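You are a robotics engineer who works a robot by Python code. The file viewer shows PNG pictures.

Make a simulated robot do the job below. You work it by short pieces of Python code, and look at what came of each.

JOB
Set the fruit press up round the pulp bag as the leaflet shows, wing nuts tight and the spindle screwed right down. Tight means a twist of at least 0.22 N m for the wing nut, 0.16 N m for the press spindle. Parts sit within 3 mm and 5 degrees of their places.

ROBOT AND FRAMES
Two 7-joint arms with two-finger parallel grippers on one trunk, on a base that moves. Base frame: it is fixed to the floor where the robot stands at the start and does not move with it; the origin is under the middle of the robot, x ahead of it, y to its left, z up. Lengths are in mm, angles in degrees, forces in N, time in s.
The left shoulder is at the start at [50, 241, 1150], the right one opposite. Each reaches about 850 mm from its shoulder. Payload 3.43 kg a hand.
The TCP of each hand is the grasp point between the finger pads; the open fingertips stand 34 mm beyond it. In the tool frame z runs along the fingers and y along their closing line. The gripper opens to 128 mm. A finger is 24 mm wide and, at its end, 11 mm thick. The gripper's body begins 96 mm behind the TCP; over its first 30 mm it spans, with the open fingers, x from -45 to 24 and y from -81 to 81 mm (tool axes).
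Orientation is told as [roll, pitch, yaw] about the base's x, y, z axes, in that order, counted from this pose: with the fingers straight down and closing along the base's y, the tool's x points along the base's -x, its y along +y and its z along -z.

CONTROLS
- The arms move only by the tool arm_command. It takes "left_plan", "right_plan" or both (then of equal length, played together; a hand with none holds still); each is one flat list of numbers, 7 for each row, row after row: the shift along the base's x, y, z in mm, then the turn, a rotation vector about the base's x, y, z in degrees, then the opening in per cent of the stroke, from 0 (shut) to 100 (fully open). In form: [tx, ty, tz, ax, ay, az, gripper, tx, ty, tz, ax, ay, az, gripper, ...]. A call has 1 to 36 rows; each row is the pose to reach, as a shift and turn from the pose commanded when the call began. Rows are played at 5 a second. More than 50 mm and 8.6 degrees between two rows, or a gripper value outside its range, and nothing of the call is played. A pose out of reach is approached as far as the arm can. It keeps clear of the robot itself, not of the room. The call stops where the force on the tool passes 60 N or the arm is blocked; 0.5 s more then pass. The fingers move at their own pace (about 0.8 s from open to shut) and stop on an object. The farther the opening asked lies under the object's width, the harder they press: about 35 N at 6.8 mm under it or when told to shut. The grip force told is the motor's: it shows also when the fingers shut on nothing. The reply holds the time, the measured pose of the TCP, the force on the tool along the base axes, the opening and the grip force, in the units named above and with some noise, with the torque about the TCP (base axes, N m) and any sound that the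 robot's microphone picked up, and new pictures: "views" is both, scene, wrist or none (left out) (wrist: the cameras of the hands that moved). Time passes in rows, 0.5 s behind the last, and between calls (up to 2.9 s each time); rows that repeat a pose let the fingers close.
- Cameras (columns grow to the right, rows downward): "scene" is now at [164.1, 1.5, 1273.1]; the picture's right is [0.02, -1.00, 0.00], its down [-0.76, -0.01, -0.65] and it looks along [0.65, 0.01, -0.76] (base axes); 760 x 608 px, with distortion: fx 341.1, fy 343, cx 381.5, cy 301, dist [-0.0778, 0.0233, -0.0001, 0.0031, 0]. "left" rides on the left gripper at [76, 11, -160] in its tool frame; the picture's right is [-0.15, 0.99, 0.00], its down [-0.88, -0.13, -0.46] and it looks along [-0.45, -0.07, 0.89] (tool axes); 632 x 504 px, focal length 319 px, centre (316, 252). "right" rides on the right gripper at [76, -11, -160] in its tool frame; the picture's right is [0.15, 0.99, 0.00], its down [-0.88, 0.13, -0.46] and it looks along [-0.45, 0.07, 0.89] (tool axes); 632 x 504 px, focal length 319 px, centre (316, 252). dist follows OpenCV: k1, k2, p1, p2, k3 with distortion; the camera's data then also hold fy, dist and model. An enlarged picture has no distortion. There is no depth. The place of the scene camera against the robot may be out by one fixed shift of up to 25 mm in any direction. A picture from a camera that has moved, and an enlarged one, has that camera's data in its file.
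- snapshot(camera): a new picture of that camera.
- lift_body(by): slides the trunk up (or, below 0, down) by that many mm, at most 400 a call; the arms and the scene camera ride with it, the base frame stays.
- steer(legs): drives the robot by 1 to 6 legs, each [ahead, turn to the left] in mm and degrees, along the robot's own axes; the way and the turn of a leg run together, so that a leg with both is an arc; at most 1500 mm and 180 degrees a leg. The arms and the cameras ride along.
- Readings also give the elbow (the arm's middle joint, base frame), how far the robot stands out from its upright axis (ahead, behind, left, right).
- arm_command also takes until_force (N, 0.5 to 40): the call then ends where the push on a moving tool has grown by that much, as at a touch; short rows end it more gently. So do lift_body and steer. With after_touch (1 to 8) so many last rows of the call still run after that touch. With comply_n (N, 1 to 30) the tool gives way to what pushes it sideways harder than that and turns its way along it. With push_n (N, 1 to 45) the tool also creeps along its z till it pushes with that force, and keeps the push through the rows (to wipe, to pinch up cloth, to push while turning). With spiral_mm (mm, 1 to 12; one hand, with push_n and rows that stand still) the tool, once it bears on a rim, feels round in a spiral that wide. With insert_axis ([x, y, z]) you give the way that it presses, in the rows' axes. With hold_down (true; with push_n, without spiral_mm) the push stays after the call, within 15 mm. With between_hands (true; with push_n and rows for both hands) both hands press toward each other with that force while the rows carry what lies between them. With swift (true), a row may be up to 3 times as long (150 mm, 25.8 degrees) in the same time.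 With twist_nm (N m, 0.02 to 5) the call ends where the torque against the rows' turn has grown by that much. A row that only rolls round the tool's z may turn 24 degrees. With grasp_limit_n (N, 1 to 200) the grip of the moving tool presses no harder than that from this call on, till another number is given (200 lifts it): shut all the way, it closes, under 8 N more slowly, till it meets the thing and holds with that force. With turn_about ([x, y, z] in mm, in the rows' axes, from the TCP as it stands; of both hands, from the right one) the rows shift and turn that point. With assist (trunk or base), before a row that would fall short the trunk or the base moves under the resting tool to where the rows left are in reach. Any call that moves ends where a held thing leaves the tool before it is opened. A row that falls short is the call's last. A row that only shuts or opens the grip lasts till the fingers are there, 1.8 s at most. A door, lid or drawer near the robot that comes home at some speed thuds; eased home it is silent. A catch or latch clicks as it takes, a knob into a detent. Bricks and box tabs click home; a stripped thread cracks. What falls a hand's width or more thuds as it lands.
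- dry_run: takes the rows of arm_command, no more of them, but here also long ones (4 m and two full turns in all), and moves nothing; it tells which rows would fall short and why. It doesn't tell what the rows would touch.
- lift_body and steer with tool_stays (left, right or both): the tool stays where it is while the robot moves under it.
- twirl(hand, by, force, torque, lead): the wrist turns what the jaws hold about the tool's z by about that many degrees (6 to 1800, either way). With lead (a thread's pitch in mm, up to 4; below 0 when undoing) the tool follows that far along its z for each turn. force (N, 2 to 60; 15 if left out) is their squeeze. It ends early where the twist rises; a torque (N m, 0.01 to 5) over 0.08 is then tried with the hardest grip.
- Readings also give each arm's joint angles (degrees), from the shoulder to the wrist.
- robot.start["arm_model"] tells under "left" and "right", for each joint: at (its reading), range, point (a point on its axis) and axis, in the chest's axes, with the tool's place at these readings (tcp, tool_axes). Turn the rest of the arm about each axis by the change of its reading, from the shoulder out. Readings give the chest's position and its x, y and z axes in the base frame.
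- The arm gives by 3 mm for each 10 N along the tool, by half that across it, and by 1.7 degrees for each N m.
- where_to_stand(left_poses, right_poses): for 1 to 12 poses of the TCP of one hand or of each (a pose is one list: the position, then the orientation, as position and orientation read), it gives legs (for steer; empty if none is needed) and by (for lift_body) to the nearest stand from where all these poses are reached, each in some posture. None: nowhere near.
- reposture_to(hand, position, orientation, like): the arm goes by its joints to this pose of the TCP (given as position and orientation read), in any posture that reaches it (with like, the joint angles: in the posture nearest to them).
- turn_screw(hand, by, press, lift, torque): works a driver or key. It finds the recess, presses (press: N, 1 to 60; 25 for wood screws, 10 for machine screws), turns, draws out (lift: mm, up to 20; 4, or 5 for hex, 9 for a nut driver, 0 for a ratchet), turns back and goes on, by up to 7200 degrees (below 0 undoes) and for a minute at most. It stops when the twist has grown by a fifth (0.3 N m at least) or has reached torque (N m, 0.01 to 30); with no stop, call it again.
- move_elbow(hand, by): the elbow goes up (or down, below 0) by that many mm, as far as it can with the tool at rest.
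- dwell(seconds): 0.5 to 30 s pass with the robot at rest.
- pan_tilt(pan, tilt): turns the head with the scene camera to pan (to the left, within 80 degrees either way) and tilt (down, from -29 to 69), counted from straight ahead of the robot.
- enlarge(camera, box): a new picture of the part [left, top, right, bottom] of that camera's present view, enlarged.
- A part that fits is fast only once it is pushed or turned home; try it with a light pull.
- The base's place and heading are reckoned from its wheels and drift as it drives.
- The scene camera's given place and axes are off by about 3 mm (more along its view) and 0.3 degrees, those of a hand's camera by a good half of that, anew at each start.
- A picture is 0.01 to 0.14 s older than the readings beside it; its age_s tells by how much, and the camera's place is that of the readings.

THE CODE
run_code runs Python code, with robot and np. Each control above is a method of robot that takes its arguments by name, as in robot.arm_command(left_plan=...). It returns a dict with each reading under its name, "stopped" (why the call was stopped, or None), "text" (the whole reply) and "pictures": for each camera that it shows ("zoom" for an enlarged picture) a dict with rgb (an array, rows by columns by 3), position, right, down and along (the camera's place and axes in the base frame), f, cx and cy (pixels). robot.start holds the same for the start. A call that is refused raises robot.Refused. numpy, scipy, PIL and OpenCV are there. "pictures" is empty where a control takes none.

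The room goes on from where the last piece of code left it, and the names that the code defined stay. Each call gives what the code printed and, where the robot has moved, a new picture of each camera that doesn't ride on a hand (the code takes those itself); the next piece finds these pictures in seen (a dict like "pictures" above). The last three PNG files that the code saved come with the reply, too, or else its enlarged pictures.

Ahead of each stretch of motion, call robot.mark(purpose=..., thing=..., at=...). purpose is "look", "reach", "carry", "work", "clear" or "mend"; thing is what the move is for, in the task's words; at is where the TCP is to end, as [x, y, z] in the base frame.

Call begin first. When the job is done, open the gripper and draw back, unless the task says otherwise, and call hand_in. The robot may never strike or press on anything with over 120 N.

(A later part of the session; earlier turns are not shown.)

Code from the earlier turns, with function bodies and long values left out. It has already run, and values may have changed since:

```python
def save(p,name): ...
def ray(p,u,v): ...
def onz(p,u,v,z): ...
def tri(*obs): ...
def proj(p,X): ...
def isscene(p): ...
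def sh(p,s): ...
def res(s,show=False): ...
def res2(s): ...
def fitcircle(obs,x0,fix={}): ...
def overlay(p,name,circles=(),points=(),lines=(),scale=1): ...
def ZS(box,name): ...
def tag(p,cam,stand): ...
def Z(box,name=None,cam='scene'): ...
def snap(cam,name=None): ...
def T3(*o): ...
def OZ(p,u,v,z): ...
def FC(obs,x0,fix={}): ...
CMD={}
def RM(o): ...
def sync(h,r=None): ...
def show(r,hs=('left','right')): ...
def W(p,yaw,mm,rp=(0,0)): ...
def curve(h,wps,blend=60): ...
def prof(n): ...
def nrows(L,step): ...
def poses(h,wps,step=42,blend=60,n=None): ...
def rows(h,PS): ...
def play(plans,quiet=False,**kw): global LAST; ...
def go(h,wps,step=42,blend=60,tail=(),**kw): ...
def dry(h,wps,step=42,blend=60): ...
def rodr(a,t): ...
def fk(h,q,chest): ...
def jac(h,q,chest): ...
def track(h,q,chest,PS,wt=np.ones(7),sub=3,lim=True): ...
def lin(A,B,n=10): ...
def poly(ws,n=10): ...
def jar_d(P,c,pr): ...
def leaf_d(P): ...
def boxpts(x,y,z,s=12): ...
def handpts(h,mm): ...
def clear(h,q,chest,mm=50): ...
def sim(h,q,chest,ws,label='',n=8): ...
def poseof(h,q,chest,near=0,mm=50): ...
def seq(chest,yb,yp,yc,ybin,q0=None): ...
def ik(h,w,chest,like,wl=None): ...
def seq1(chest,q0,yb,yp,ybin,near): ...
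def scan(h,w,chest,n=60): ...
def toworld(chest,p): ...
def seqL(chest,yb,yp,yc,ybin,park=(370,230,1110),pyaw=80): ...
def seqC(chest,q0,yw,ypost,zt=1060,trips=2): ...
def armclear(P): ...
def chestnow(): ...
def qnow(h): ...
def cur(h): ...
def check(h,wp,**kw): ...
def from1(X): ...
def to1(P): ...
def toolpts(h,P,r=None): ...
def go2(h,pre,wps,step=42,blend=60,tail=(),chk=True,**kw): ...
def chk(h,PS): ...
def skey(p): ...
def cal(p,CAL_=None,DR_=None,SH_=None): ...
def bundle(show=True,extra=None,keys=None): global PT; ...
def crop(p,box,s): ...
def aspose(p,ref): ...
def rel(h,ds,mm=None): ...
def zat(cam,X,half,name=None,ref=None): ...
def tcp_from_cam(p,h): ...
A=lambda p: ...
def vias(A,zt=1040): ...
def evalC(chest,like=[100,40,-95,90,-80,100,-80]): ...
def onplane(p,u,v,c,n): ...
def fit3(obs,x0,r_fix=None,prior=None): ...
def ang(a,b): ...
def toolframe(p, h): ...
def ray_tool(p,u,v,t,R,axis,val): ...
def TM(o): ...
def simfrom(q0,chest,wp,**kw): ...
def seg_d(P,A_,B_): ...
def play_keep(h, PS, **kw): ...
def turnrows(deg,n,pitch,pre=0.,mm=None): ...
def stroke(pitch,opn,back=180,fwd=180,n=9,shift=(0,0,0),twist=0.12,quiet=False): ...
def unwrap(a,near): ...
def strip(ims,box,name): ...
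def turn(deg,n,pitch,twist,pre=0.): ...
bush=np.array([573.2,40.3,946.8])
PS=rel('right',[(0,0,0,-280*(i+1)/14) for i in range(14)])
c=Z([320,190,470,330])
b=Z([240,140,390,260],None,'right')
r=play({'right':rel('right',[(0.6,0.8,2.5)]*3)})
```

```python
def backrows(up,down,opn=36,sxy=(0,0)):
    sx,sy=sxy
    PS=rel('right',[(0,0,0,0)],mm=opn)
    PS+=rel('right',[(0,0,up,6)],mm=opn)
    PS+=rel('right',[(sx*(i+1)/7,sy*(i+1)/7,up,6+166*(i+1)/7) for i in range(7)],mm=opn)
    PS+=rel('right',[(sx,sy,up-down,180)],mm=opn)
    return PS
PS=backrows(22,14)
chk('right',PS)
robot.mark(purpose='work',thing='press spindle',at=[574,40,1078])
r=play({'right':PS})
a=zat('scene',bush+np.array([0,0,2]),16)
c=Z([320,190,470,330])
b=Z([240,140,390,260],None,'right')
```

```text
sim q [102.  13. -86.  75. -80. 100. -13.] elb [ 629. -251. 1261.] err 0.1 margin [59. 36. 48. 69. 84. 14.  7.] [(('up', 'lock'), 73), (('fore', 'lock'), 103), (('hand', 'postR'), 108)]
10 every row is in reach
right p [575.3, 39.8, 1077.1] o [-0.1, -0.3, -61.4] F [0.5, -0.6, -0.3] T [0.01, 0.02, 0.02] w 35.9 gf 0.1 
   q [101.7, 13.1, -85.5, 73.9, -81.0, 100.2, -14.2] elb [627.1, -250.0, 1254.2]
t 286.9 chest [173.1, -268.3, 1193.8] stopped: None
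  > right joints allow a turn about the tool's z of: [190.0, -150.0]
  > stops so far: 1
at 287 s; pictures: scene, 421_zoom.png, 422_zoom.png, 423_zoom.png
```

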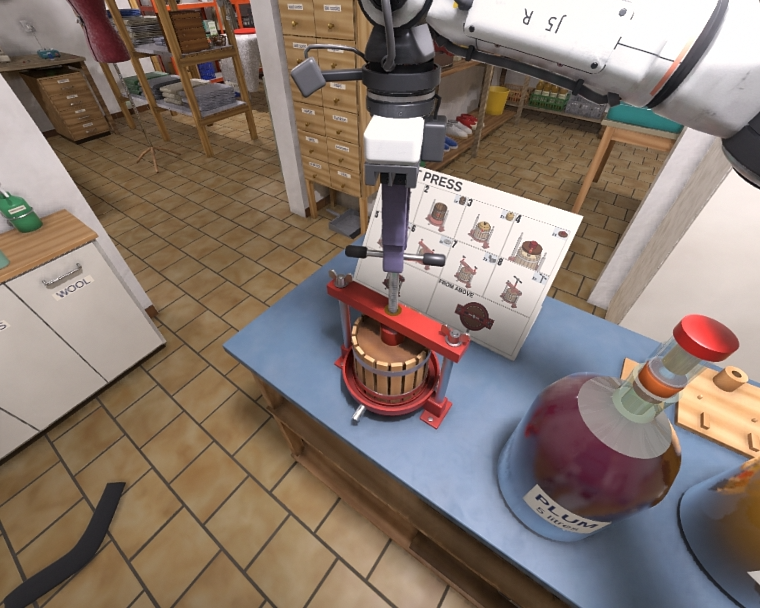

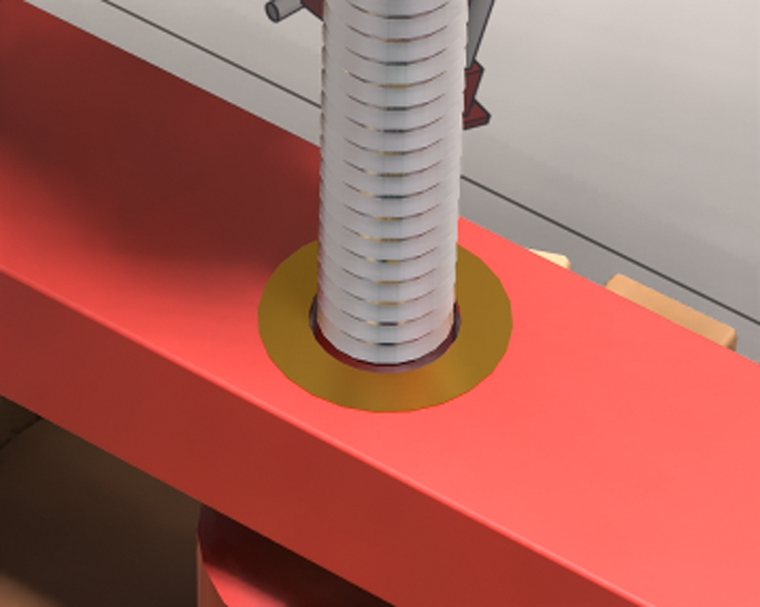

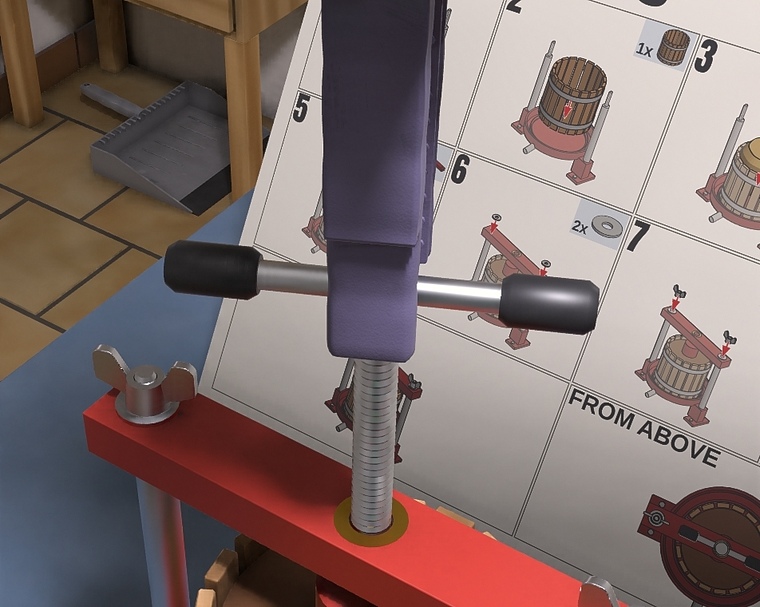

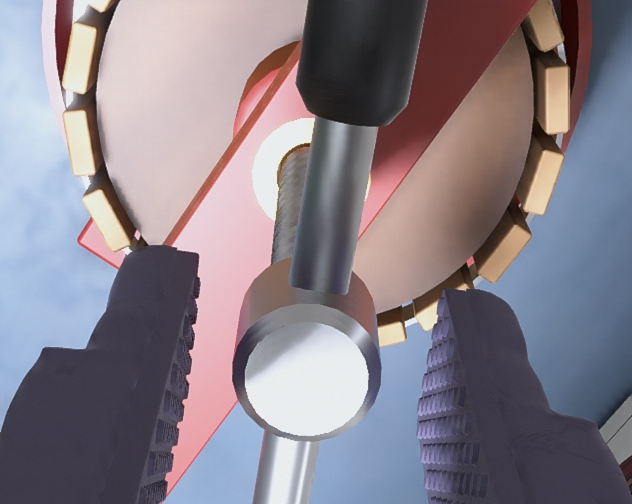

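```python
def fwdrows(deg,n,pitch,base=(0,0,0,0)):
    bx,by,bz,ba=base
    return rel('right',[(bx,by,bz,ba)],mm=0)+rel('right',[(bx,by,bz-pitch*deg*(i+1)/n/360,ba-deg*(i+1)/n) for i in range(n)],mm=0)
def rep(r):
    print(r['t'],r['right_position'],r['right_orientation'],'F',r['right_contact_force'],'T',r['right_wrist_torque'],'w',r['right_gripper_width'],'q7',r['right_joint angles'][6],'elb',r['right_elbow'][2],r['stopped'],[l for l in r['text'].split('\n') if 'sound' in l or 'heard' in l or 'click' in l or 'crack' in l])
A1=a
y0=CMD['right']['o'][2]
r=play_keep('right',fwdrows(160,7,4.5),quiet=True,twist_nm=0.15); rep(r)
if r['stopped']: CMD['right']['o'][2]=unwrap(r['right_orientation'][2],y0-80)
a=zat('scene',bush+np.array([0,0,2]),16)
c=Z([320,190,470,330])
b=Z([240,140,390,260],None,'right')
def ringlines(p):
    g=p['rgb'][150:360,380:396].astype(float).mean((1,2))
    from scipy.signal import find_peaks
    k,_=find_peaks(-g,distance=15,prominence=10)
    return [round(150+i+0.5*(g[i-1]-g[i+1])/(g[i-1]-2*g[i]+g[i+1]),1) for i in k]
print(ringlines(A1)); print(ringlines(a))
```

```text
289.6 [572.4, 41.0, 1074.9] [0.0, -0.2, 138.3] F [-1.7, 1.7, -0.7] T [0.07, -0.08, -0.01] w 21.3 q7 144.7 elb 1284.3 None []
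[np.float64(152.8), np.float64(175.0), np.float64(196.7), np.float64(218.4), np.float64(239.6), np.float64(260.9), np.float64(282.1), np.float64(303.3), np.float64(323.8), np.float64(343.9)]
[np.float64(171.6), np.float64(193.6), np.float64(215.4), np.float64(237.0), np.float64(258.7), np.float64(279.2), np.float64(300.0), np.float64(320.4), np.float64(341.4)]
at 290 s; pictures: scene, 427_zoom.png, 428_zoom.png, 429_zoom.png
```

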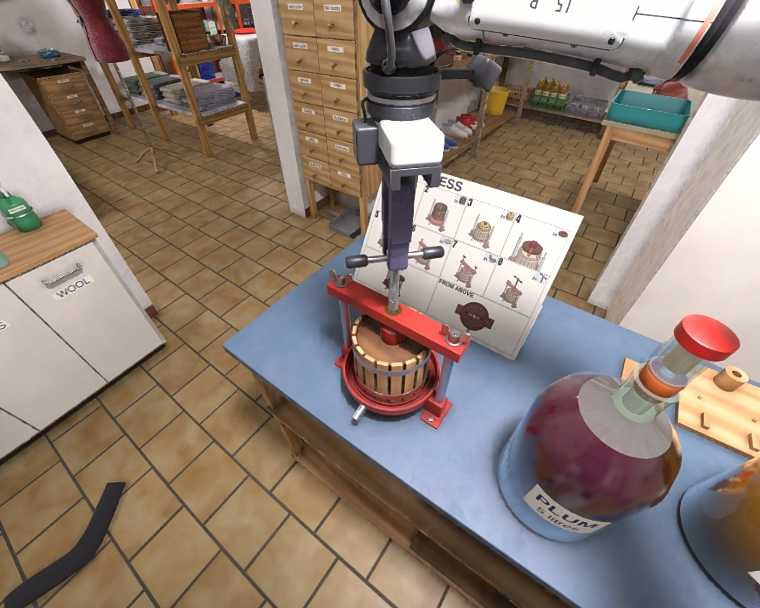

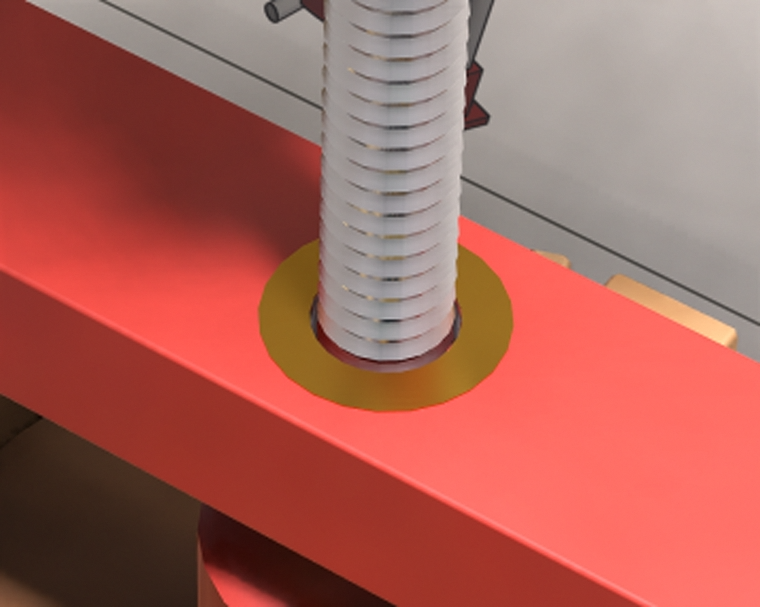

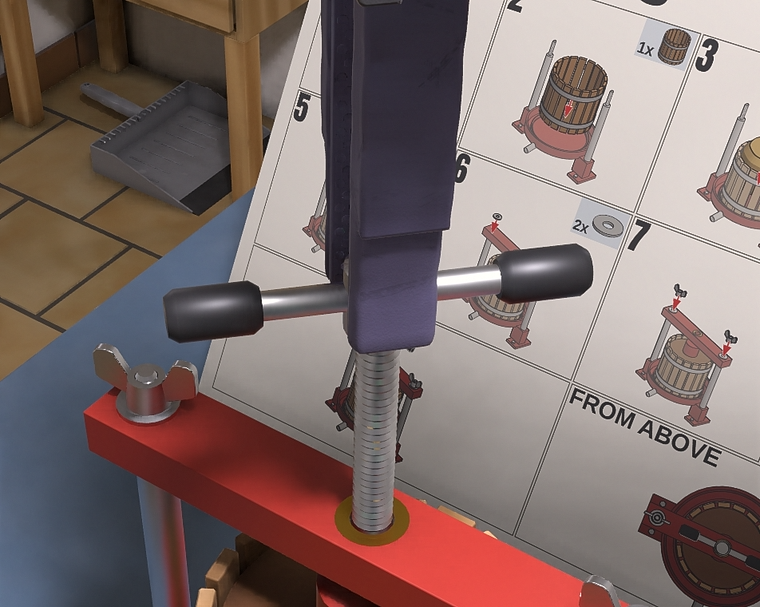

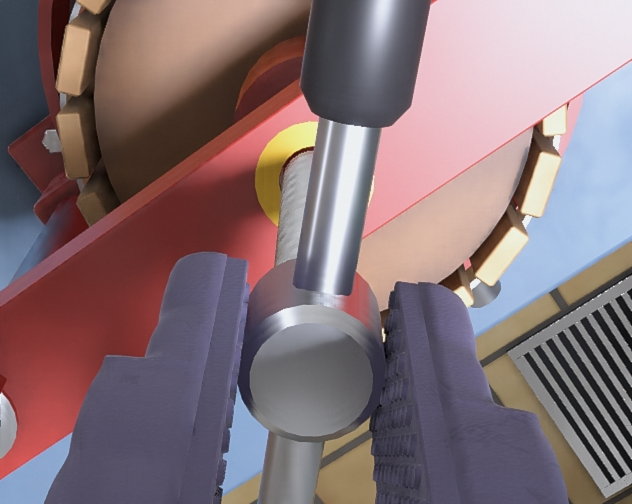

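```python
def lstroke(fwd=180,n=8,up=14,twist=0.15,sxy=(0,0),dz=0):
    y0=CMD['right']['o'][2]
    PS=backrows(up,up-dz,sxy=sxy)+fwdrows(fwd,n,6.0,base=(sxy[0],sxy[1],dz,180))
    r=play_keep('right',PS,quiet=True,twist_nm=twist); rep(r)
    if r['stopped']: CMD['right']['o'][2]=unwrap(r['right_orientation'][2],y0+180-fwd/2)
    return r
robot.mark(purpose='work',thing='press spindle',at=[573,40,1066])
for i in range(3):
    r=lstroke(dz=-0.6 if i==0 else 0)
    if r['stopped'] or np.linalg.norm(r['right_contact_force'])>7: break
a=zat('scene',bush+np.array([0,0,-15]),40)
c=Z([320,190,470,330])
b=Z([240,140,390,260],None,'right')
```

```text
294.8 [573.0, 40.3, 1073.2] [0.1, 0.1, 138.2] F [1.7, -2.0, 1.3] T [0.06, -0.03, 0.04] w 21.3 q7 145.1 elb 1278.0 None []
300.3 [573.3, 40.1, 1067.6] [0.0, 0.0, 138.3] F [0.0, 0.5, -0.6] T [-0.02, 0.01, 0.05] w 21.3 q7 145.3 elb 1277.7 None []
305.5 [573.6, 40.6, 1065.6] [0.0, -0.4, 138.3] F [-0.8, 0.3, -0.2] T [0.01, -0.01, -0.07] w 21.3 q7 145.4 elb 1273.1 None []
at 306 s; pictures: scene, 435_zoom.png, 436_zoom.png, 437_zoom.png
```

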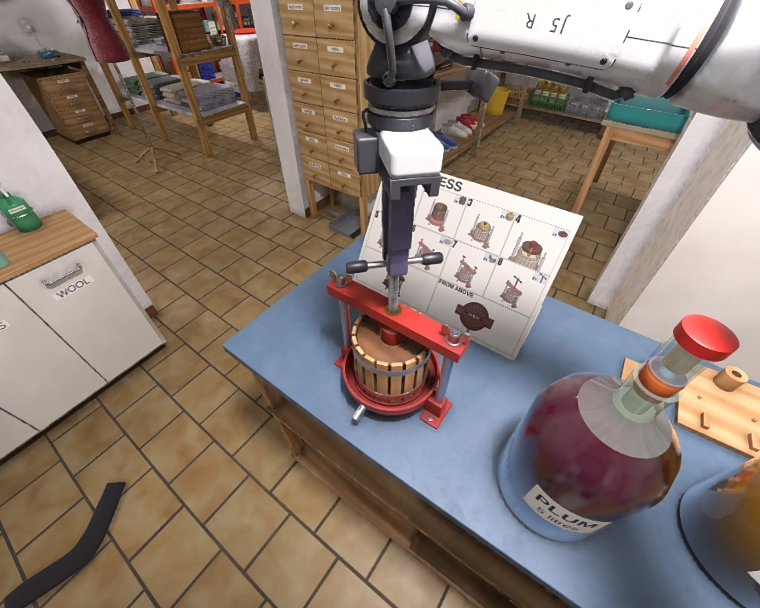

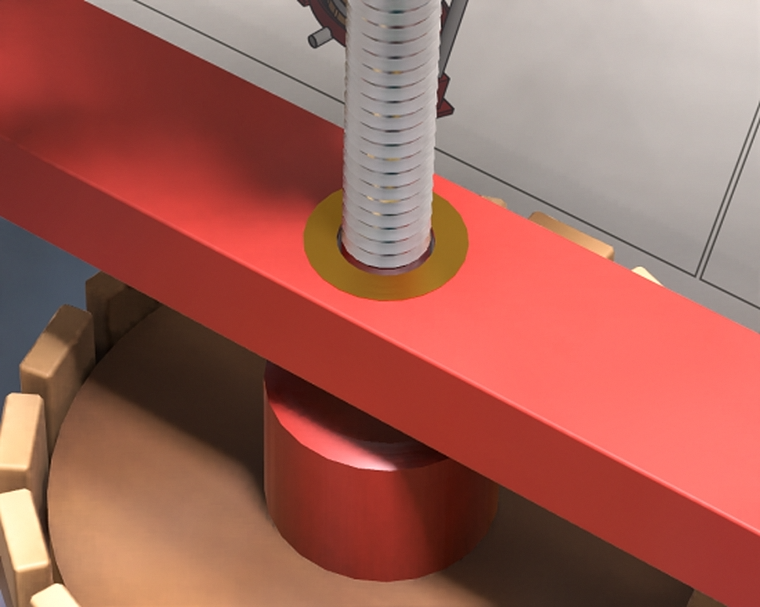

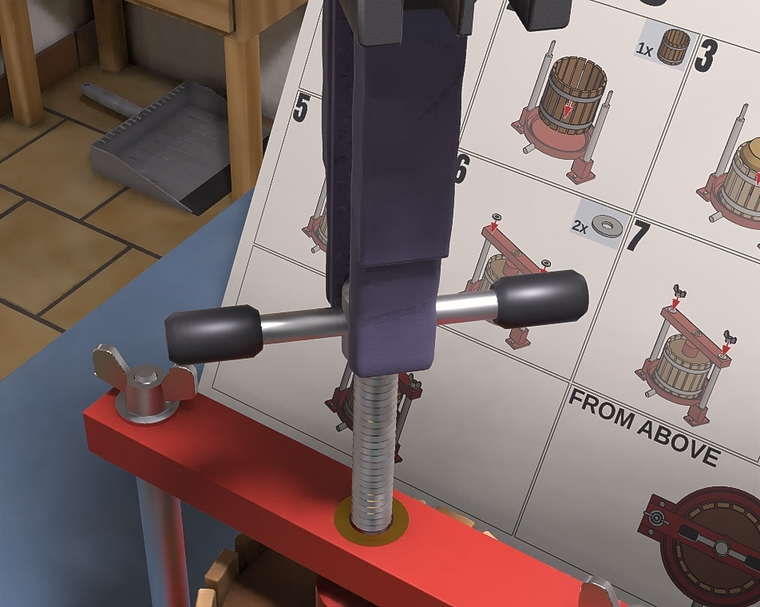

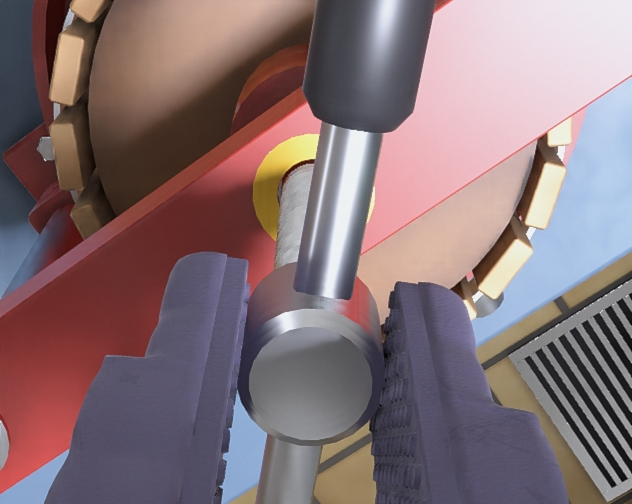

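```python
robot.mark(purpose='work',thing='press spindle',at=[573,40,1054])
for i in range(4):
    r=lstroke(twist=0.14)
    if r['stopped'] or np.linalg.norm(r['right_contact_force'])>7: break
a=zat('scene',bush+np.array([0,0,-15]),40)
c=Z([320,190,470,330])
b=Z([240,140,390,260],None,'right')
```

```text
311.2 [573.9, 39.8, 1063.3] [-0.2, 0.2, 138.1] F [0.1, 0.7, -0.1] T [-0.01, -0.02, 0.02] w 21.3 q7 146.1 elb 1269.4 None []
316.7 [573.6, 41.8, 1060.2] [0.0, -0.1, 138.0] F [-2.3, 2.1, -0.1] T [0.0, -0.01, 0.0] w 21.3 q7 146.4 elb 1263.5 None []
322.0 [574.1, 40.1, 1057.3] [0.1, 0.0, 137.9] F [-1.5, 2.4, 2.3] T [-0.03, -0.01, 0.02] w 21.2 q7 146.5 elb 1258.3 None []
328.4 [573.3, 41.0, 1053.2] [0.2, -0.2, 138.4] F [1.2, 0.6, 0.1] T [0.02, -0.03, -0.06] w 21.2 q7 146.3 elb 1250.6 None []
at 328 s; pictures: scene, 444_zoom.png, 445_zoom.png, 446_zoom.png
```

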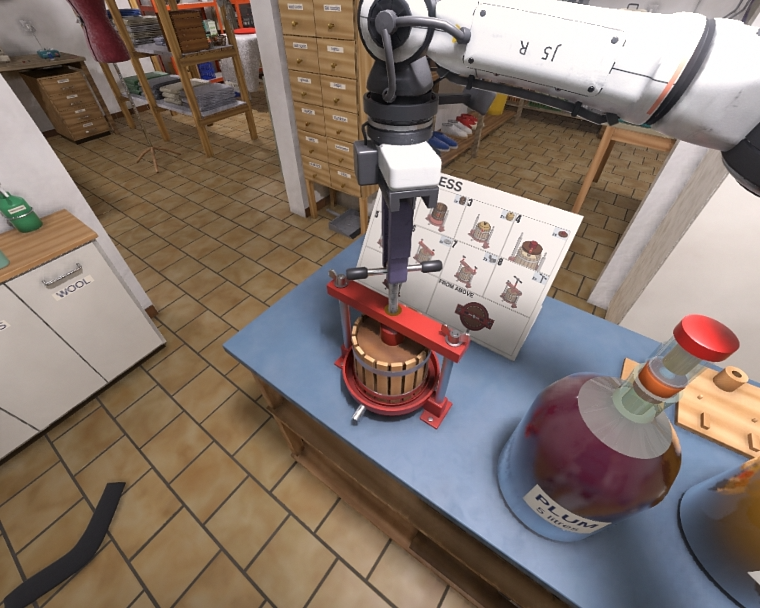

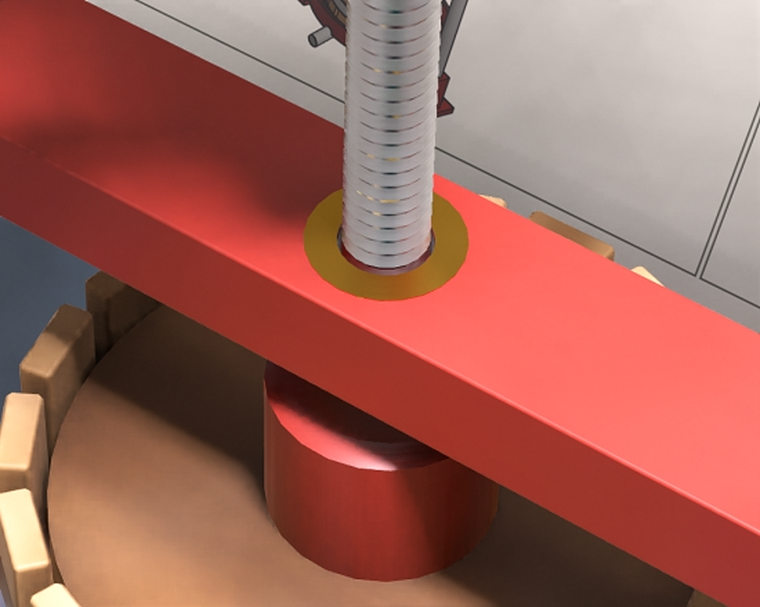

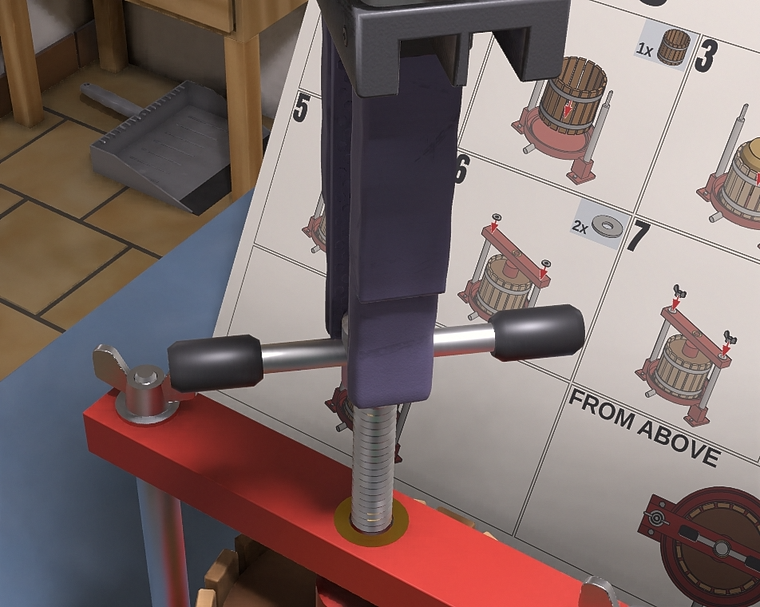

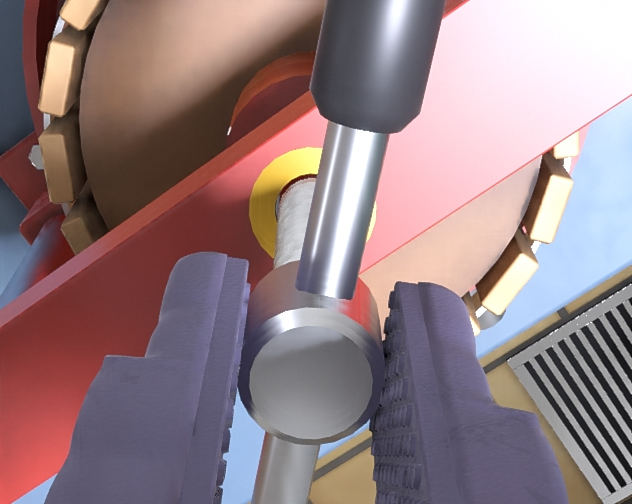

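```python
def backrows(up,down,opn=36,sxy=(0,0),back=180):
    sx,sy=sxy
    PS=rel('right',[(0,0,0,0)],mm=opn)
    PS+=rel('right',[(0,0,up,6)],mm=opn)
    PS+=rel('right',[(sx*(i+1)/7,sy*(i+1)/7,up,6+(back-14)*(i+1)/7) for i in range(7)],mm=opn)
    PS+=rel('right',[(sx,sy,up-down,back)],mm=opn)
    return PS
def lstroke(fwd=180,n=8,up=14,twist=0.15,sxy=(0,0),dz=0,back=180):
    y0=CMD['right']['o'][2]
    PS=backrows(up,up-dz,sxy=sxy,back=back)+fwdrows(fwd,n,6.0,base=(sxy[0],sxy[1],dz,back))
    r=play_keep('right',PS,quiet=True,twist_nm=twist); rep(r)
    if r['stopped']: CMD['right']['o'][2]=unwrap(r['right_orientation'][2],y0+back-fwd/2)
    return r
robot.mark(purpose='work',thing='press spindle',at=[573,40,1047])
A2=a
for i in range(2):
    r=lstroke(twist=0.12,n=(12,18)[i],back=(176,180)[i])
    if r['stopped'] or np.linalg.norm(r['right_contact_force'])>7 or r['right_wrist_torque'][2]>0.12: break
a=zat('scene',bush+np.array([0,0,-15]),40)
c=Z([320,190,470,330])
b=Z([240,140,390,260],None,'right')
```

```text
333.8 [572.8, 40.9, 1053.9] [0.0, 0.0, -133.3] F [-0.5, -0.4, 0.1] T [0.02, 0.01, -0.15] w 21.2 q7 58.5 elb 1236.4 stopped in row 19 (right hand): the torque grew by the amount asked; the commanded pose is now the measured one []
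at 334 s; pictures: scene, 450_zoom.png, 451_zoom.png, 452_zoom.png
```

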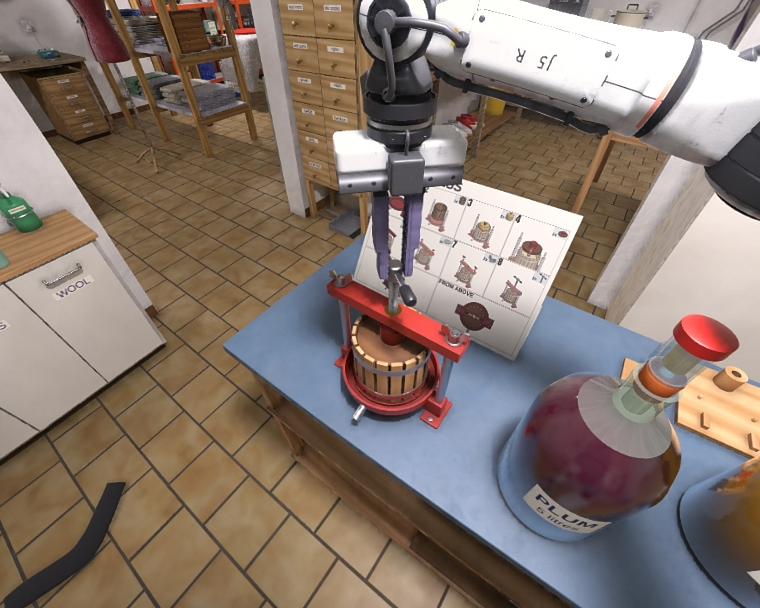

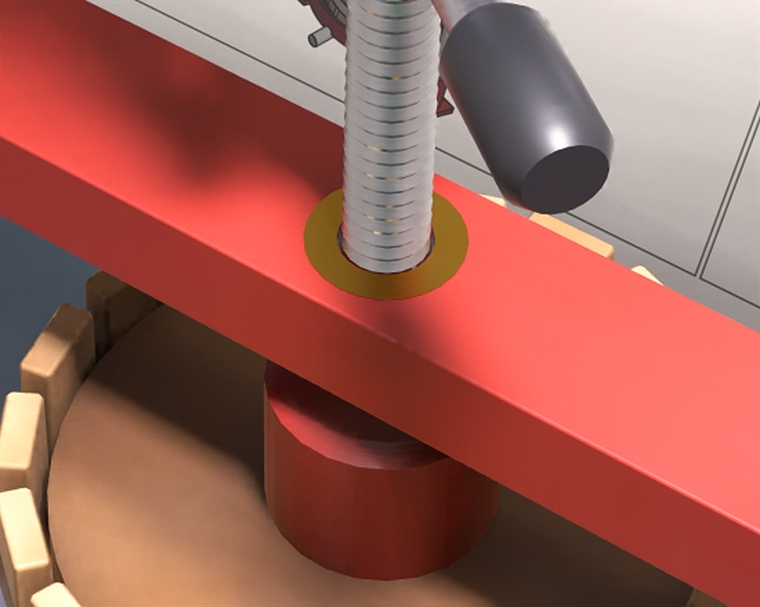

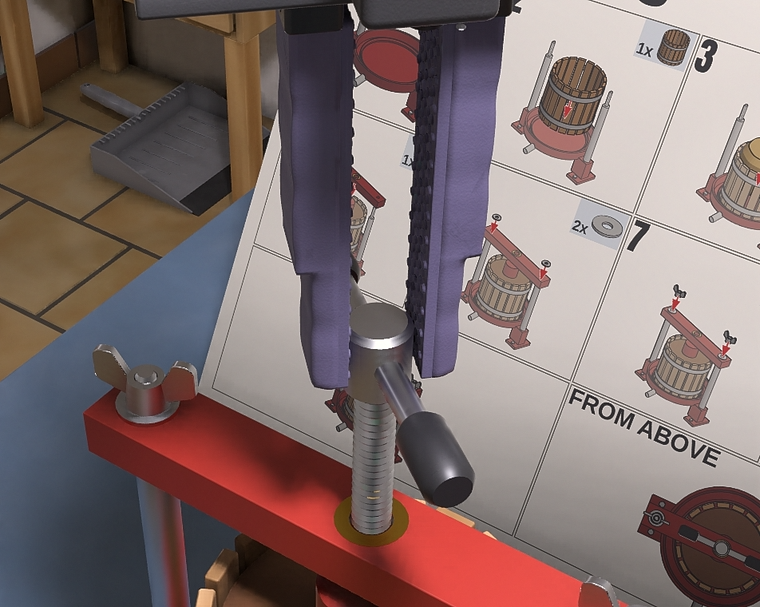

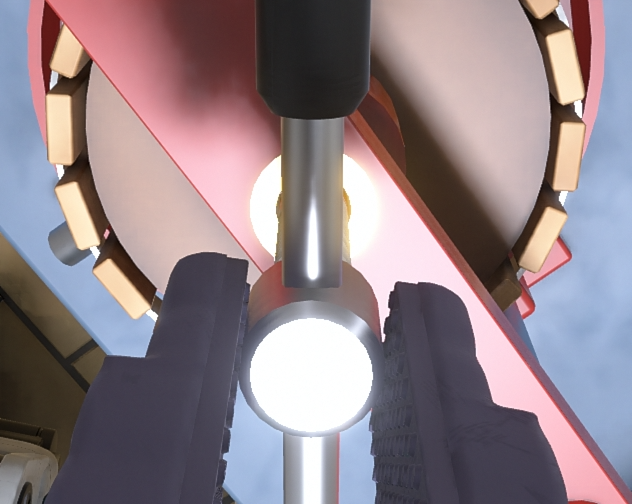

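```python
print([l for l in r['text'].split('\n') if not l.startswith(('left','right_'))])
C1=c;B1=b
PS=rel('right',[(0,0,0,-1.5),(0,0,0,-3),(0,0,0,-4)])
r=play({'right':PS}); 
a=zat('scene',bush+np.array([0,0,-15]),40)
c=Z([320,190,470,330])
b=Z([240,140,390,260],None,'right')
```

```text
['t: 333.8', "right joints allow a turn about the tool's z of: [110.0, -230.0]", 'trunk travel left (down, up): [-365.0, 36.0]', 'robot x, y, heading: [170.5, -269.7, 42.4]', 'stands out: [605.0, 280.0, 553.0, 359.0]', 'chest position: [171.7, -268.0, 1193.9]', 'chest axes: [[0.7401, 0.6725, 0.0001], [-0.6725, 0.7401, -0.0001], [-0.0001, 0.0, 1.0]]', 'head pan, tilt: [-4.9, 45.0]', 'stops so far: 1', 'stopped in row 19 (right hand): the torque grew by the amount asked; the commanded pose is now the measured one']
right p [572.8, 40.9, 1053.9] o [0.0, -0.1, -136.4] F [-0.7, -0.6, 0.0] T [0.02, -0.01, 0.21] w 21.2 gf 34.9 
   q [97.9, 13.7, -83.9, 75.8, -84.4, 99.6, 61.6] elb [635.5, -248.4, 1236.4]
t 334.7 chest [171.8, -268.0, 1193.9] stopped: None
  > right joints allow a turn about the tool's z of: [110.0, -230.0]
  > stops so far: 1
at 335 s; pictures: scene, 456_zoom.png, 457_zoom.png, 458_zoom.png
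```

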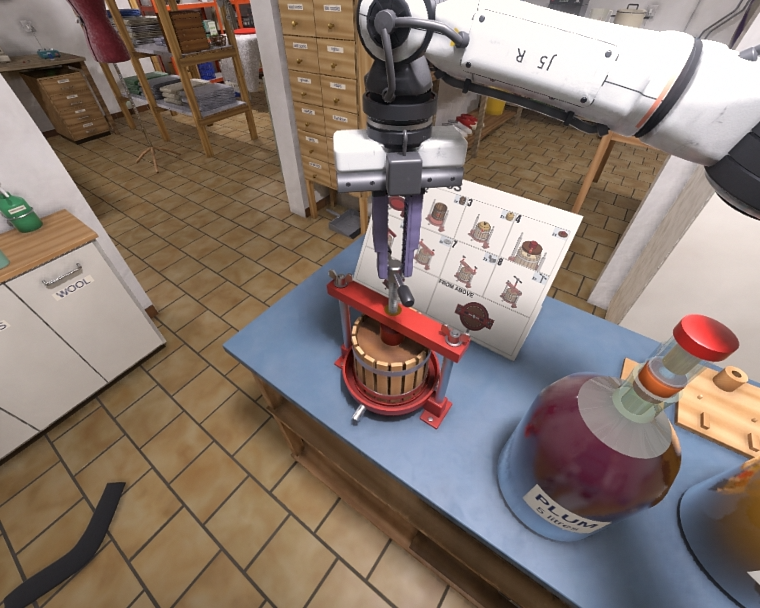

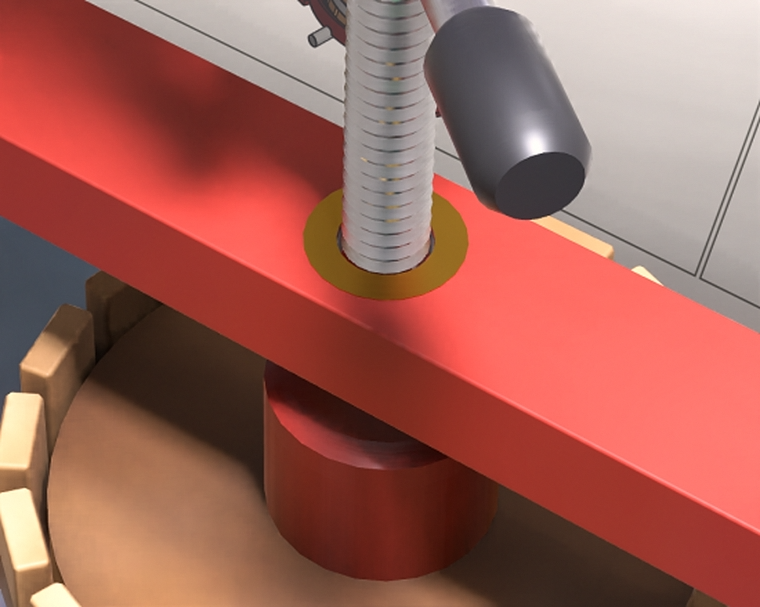

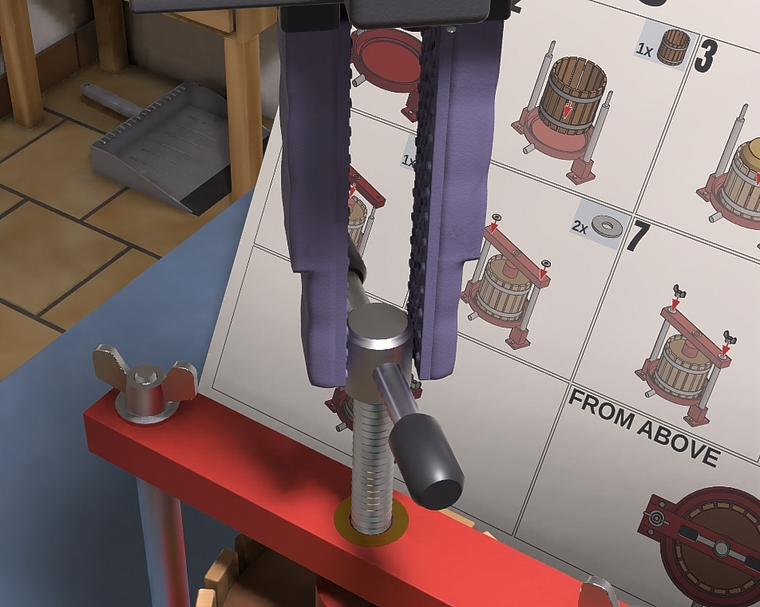

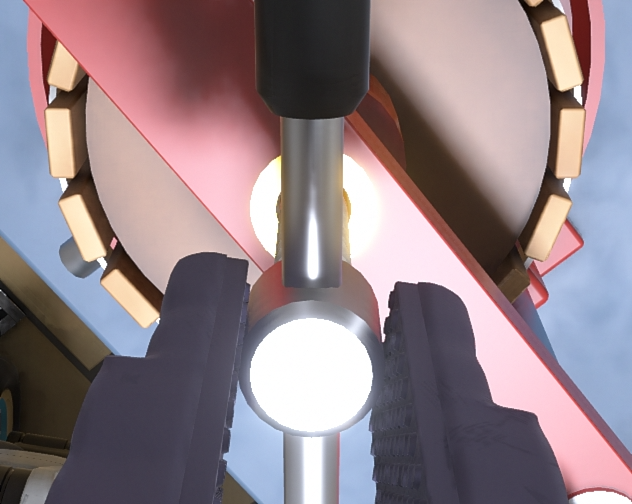

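```python
PS=rel('right',[(0,0,0,-1.5),(0,0,0,-3),(0,0,0,-4)])
r=play({'right':PS}); 
a=zat('scene',bush+np.array([0,0,-15]),40)
b=Z([240,140,390,260],None,'right')
for i in range(4):
    s=robot.snapshot(camera='right'); print(s.get('t'),s.get('right_wrist_torque'))
```

```text
right p [572.7, 40.8, 1053.8] o [0.0, -0.1, -140.5] F [-2.4, -1.8, 2.1] T [0.0, 0.01, 0.18] w 21.2 gf 35.3 
   q [98.0, 13.7, -84.0, 75.7, -84.3, 99.5, 65.7] elb [631.4, -251.3, 1237.8]
t 336.1 chest [171.6, -268.1, 1194.0] stopped: None
  > right joints allow a turn about the tool's z of: [110.0, -230.0]
  > stops so far: 1
None None
None None
None None
None None
at 336 s; pictures: scene, 462_zoom.png, 463_zoom.png
```

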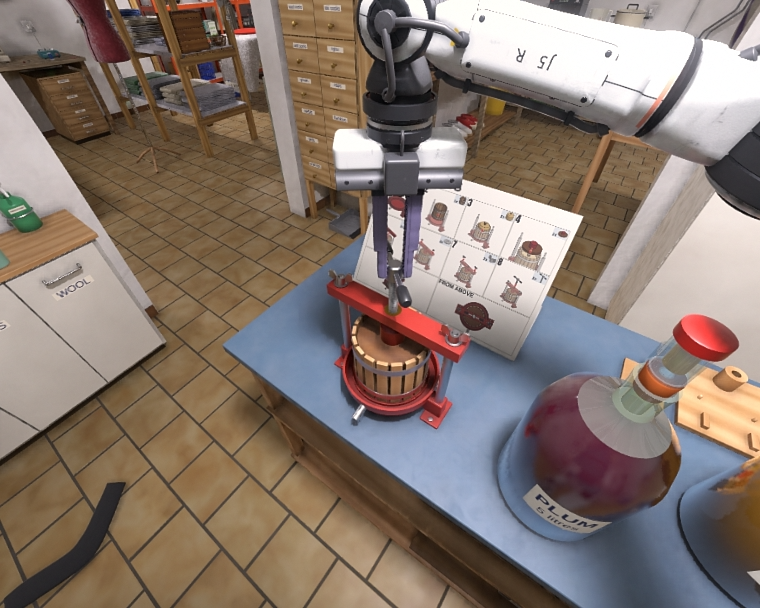

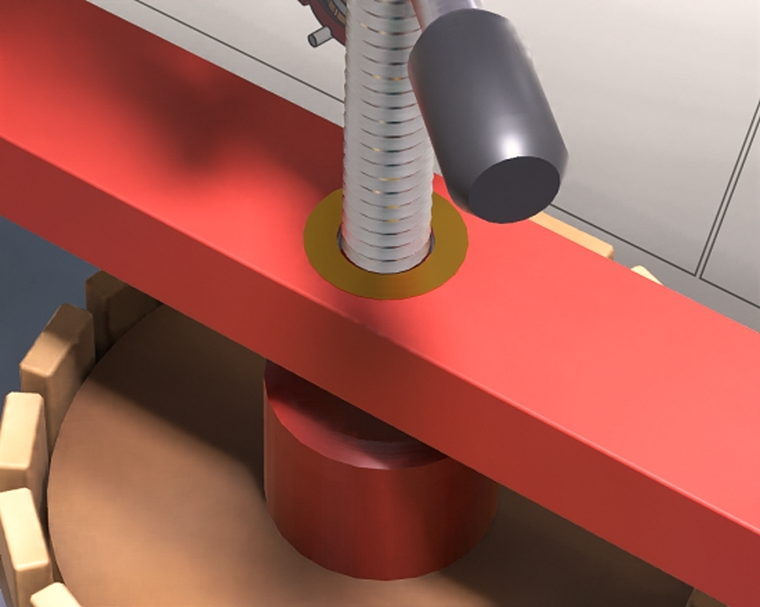

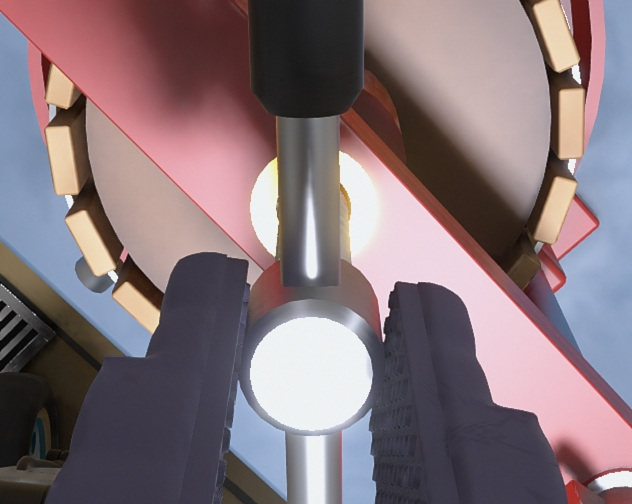

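```python
def knob_u(p):
    g=p['rgb'][40:70].astype(float).mean((0,2)); 
    return g
for deg in (8,4,4):
    n=int(np.ceil(deg/2))
    r=play({'right':rel('right',[(0,0,0,-deg*(i+1)/n) for i in range(n)])},quiet=True); rep(r)
    if r['stopped'] or r['right_wrist_torque'][2]>=0.26: break
a=zat('scene',bush+np.array([0,0,-15]),40)
b=Z([240,140,390,260],None,'right')
```

```text
337.2 [572.5, 40.8, 1053.7] [-0.1, 0.1, -148.4] F [-0.2, 0.0, 1.9] T [0.0, 0.01, 0.31] w 21.2 q7 73.7 elb 1242.3 None []
at 337 s; pictures: scene, 471_zoom.png, 472_zoom.png
```

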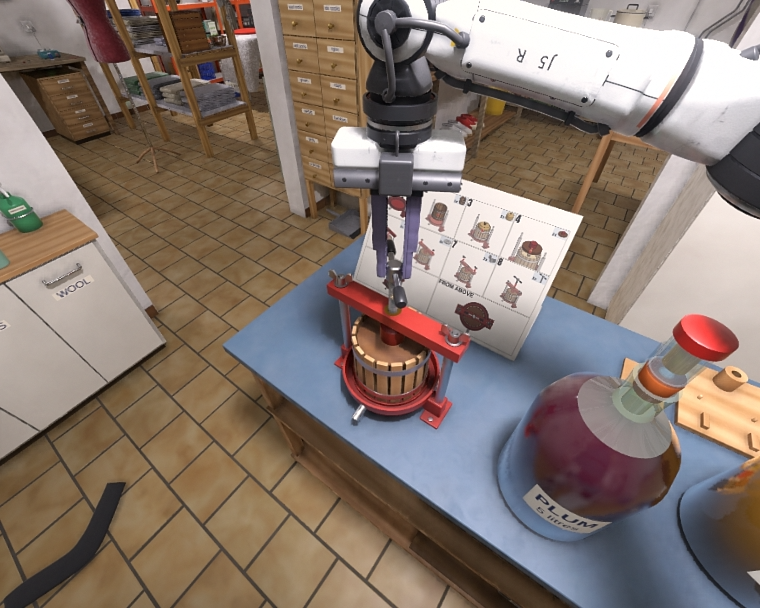

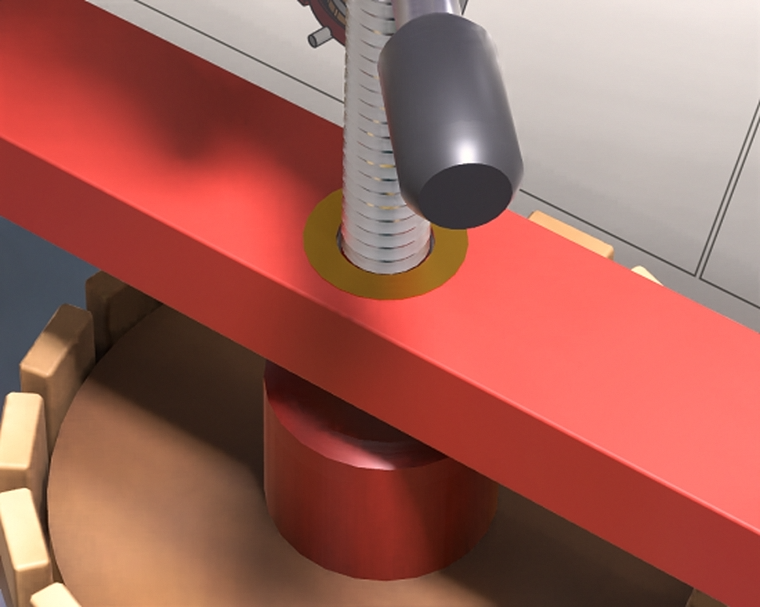

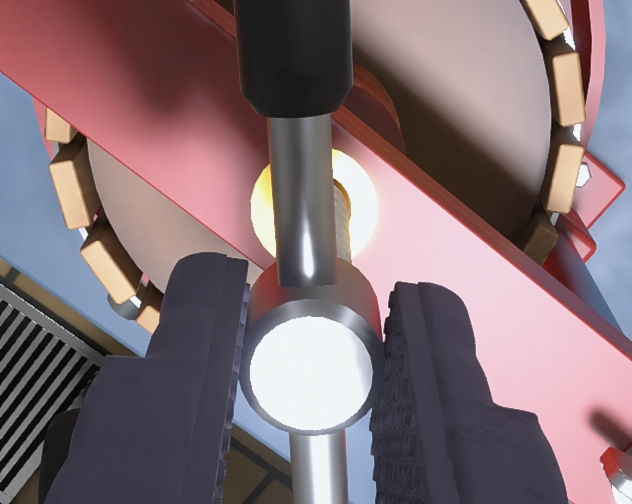

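```python
import cv2
def sh(p,q,box):
    l,t,r_,b_=box
    f=lambda x: cv2.GaussianBlur(cv2.Canny(x['rgb'][t:b_,l:r_],30,80).astype(np.float32),(0,0),1.5)
    return np.round(cv2.phaseCorrelate(f(p),f(q))[0],2)
print('bar',sh(A2,a,(560,260,750,590)),'boss',sh(A2,a,(255,470,470,595)),'staves',sh(A2,a,(0,270,140,600)))
y=CMD['right']['o'][2]; p=CMD['right']['p']; print(p,y)
for end in [(480,-20,1110),(500,-40,1100),(660,-50,1105),(480,40,1105),(470,90,1105)]:
    print(end)
    try: check('right',[W((p[0],p[1],1095),y,44),W(end,y,60)])
    except Exception as e: print('err',e)
```

```text
bar [-0. -0.] boss [-0.4 -0.4] staves [-0.1 -0.7]
[ 573.3   39.5 1053.9] -149.3
(480, -20, 1110)
sim q [104.  16. -78.  97. -75. 104.  95.] elb [ 634. -267. 1271.] err 0.1 margin [66. 37. 63. 47. 81. 11. 77.] [(('up', 'lock'), 63), (('fore', 'lock'), 89), (('hand', 'postR'), 104)]
6 rows: every row is in reach
(500, -40, 1100)
sim q [103.  22. -79. 101. -75. 103.  94.] elb [ 648. -291. 1263.] err 0.1 margin [67. 37. 63. 43. 81. 12. 78.] [(('up', 'lock'), 63), (('fore', 'lock'), 89), (('hand', 'postR'), 104)]
6 rows: every row is in reach
(660, -50, 1105)
sim q [102.  31. -81.  82. -81. 106.  64.] elb [ 666. -338. 1255.] err 0.2 margin [68. 37. 63. 62. 81.  9. 98.] [(('up', 'lock'), 63), (('fore', 'lock'), 88), (('hand', 'postR'), 103)]
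7 rows: every row is in reach
(480, 40, 1105)
sim q [104.   7. -80.  81. -78. 103.  89.] elb [ 605. -224. 1270.] err 0.1 margin [66. 30. 63. 63. 81. 12. 83.] [(('up', 'lock'), 63), (('fore', 'lock'), 88), (('hand', 'postR'), 104)]
6 rows: every row is in reach
(470, 90, 1105)
sim q [104.  -3. -81.  66. -80. 103.  83.] elb [ 568. -186. 1272.] err 0.1 margin [66. 20. 63. 64. 81. 12. 89.] [(('up', 'lock'), 63), (('fore', 'lock'), 89), (('hand', 'postR'), 104)]
6 rows: every row is in reach
at 337 s; pictures: scene
```

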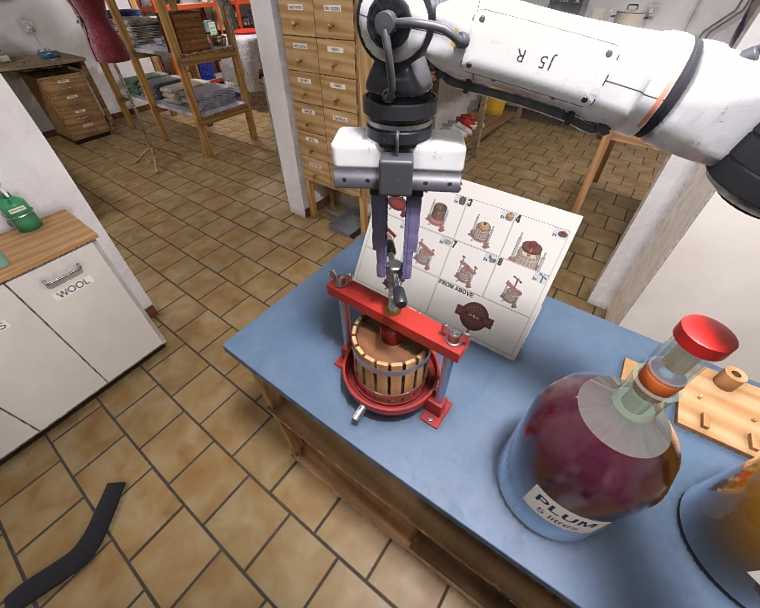

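```python
end=np.array([455,85,1112.])
p=CMD['right']['p'].copy(); y=CMD['right']['o'][2]
PS=[W(p,y,38),W(p+[0,0,18],y,40),W(p+[-3,1,40],y,44)]
s=p+[-3,1,40]
for f,zf in ((0.2,0.6),(0.5,0.9),(0.8,1),(1,1)):
    q=s+(end-s)*f; q[2]=s[2]+(end[2]-s[2])*zf; PS.append(W(q,y,44+26*f))
chk('right',PS)
robot.mark(purpose='clear',thing='press spindle',at=end.tolist())
r=play({'right':PS})
F1=Z([315,245,485,435])
F2=zat('scene',np.array([571,140,955]),30)
F3=zat('scene',np.array([576,-60,955]),30)
```

```text
sim q [105.  -3. -81.  68. -79. 103.  85.] elb [ 565. -185. 1276.] err 0.0 margin [65. 20. 63. 66. 80. 11. 87.] [(('up', 'lock'), 59), (('fore', 'lock'), 83), (('hand', 'postR'), 88)]
7 every row is in reach
right p [452.2, 87.3, 1109.7] o [0.1, 0.0, -148.9] F [-0.2, -0.2, -0.2] T [0.01, 0.0, -0.01] w 70.2 gf 0.1 
   q [107.2, -3.6, -84.3, 67.7, -75.8, 100.6, 84.6] elb [562.1, -188.1, 1287.4]
t 339.3 chest [171.8, -268.0, 1193.6] stopped: None
  > right joints allow a turn about the tool's z of: [90.0, -250.0]
  > stops so far: 1
at 339 s; pictures: scene, 482_zoom.png, 484_zoom.png, 486_zoom.png
```

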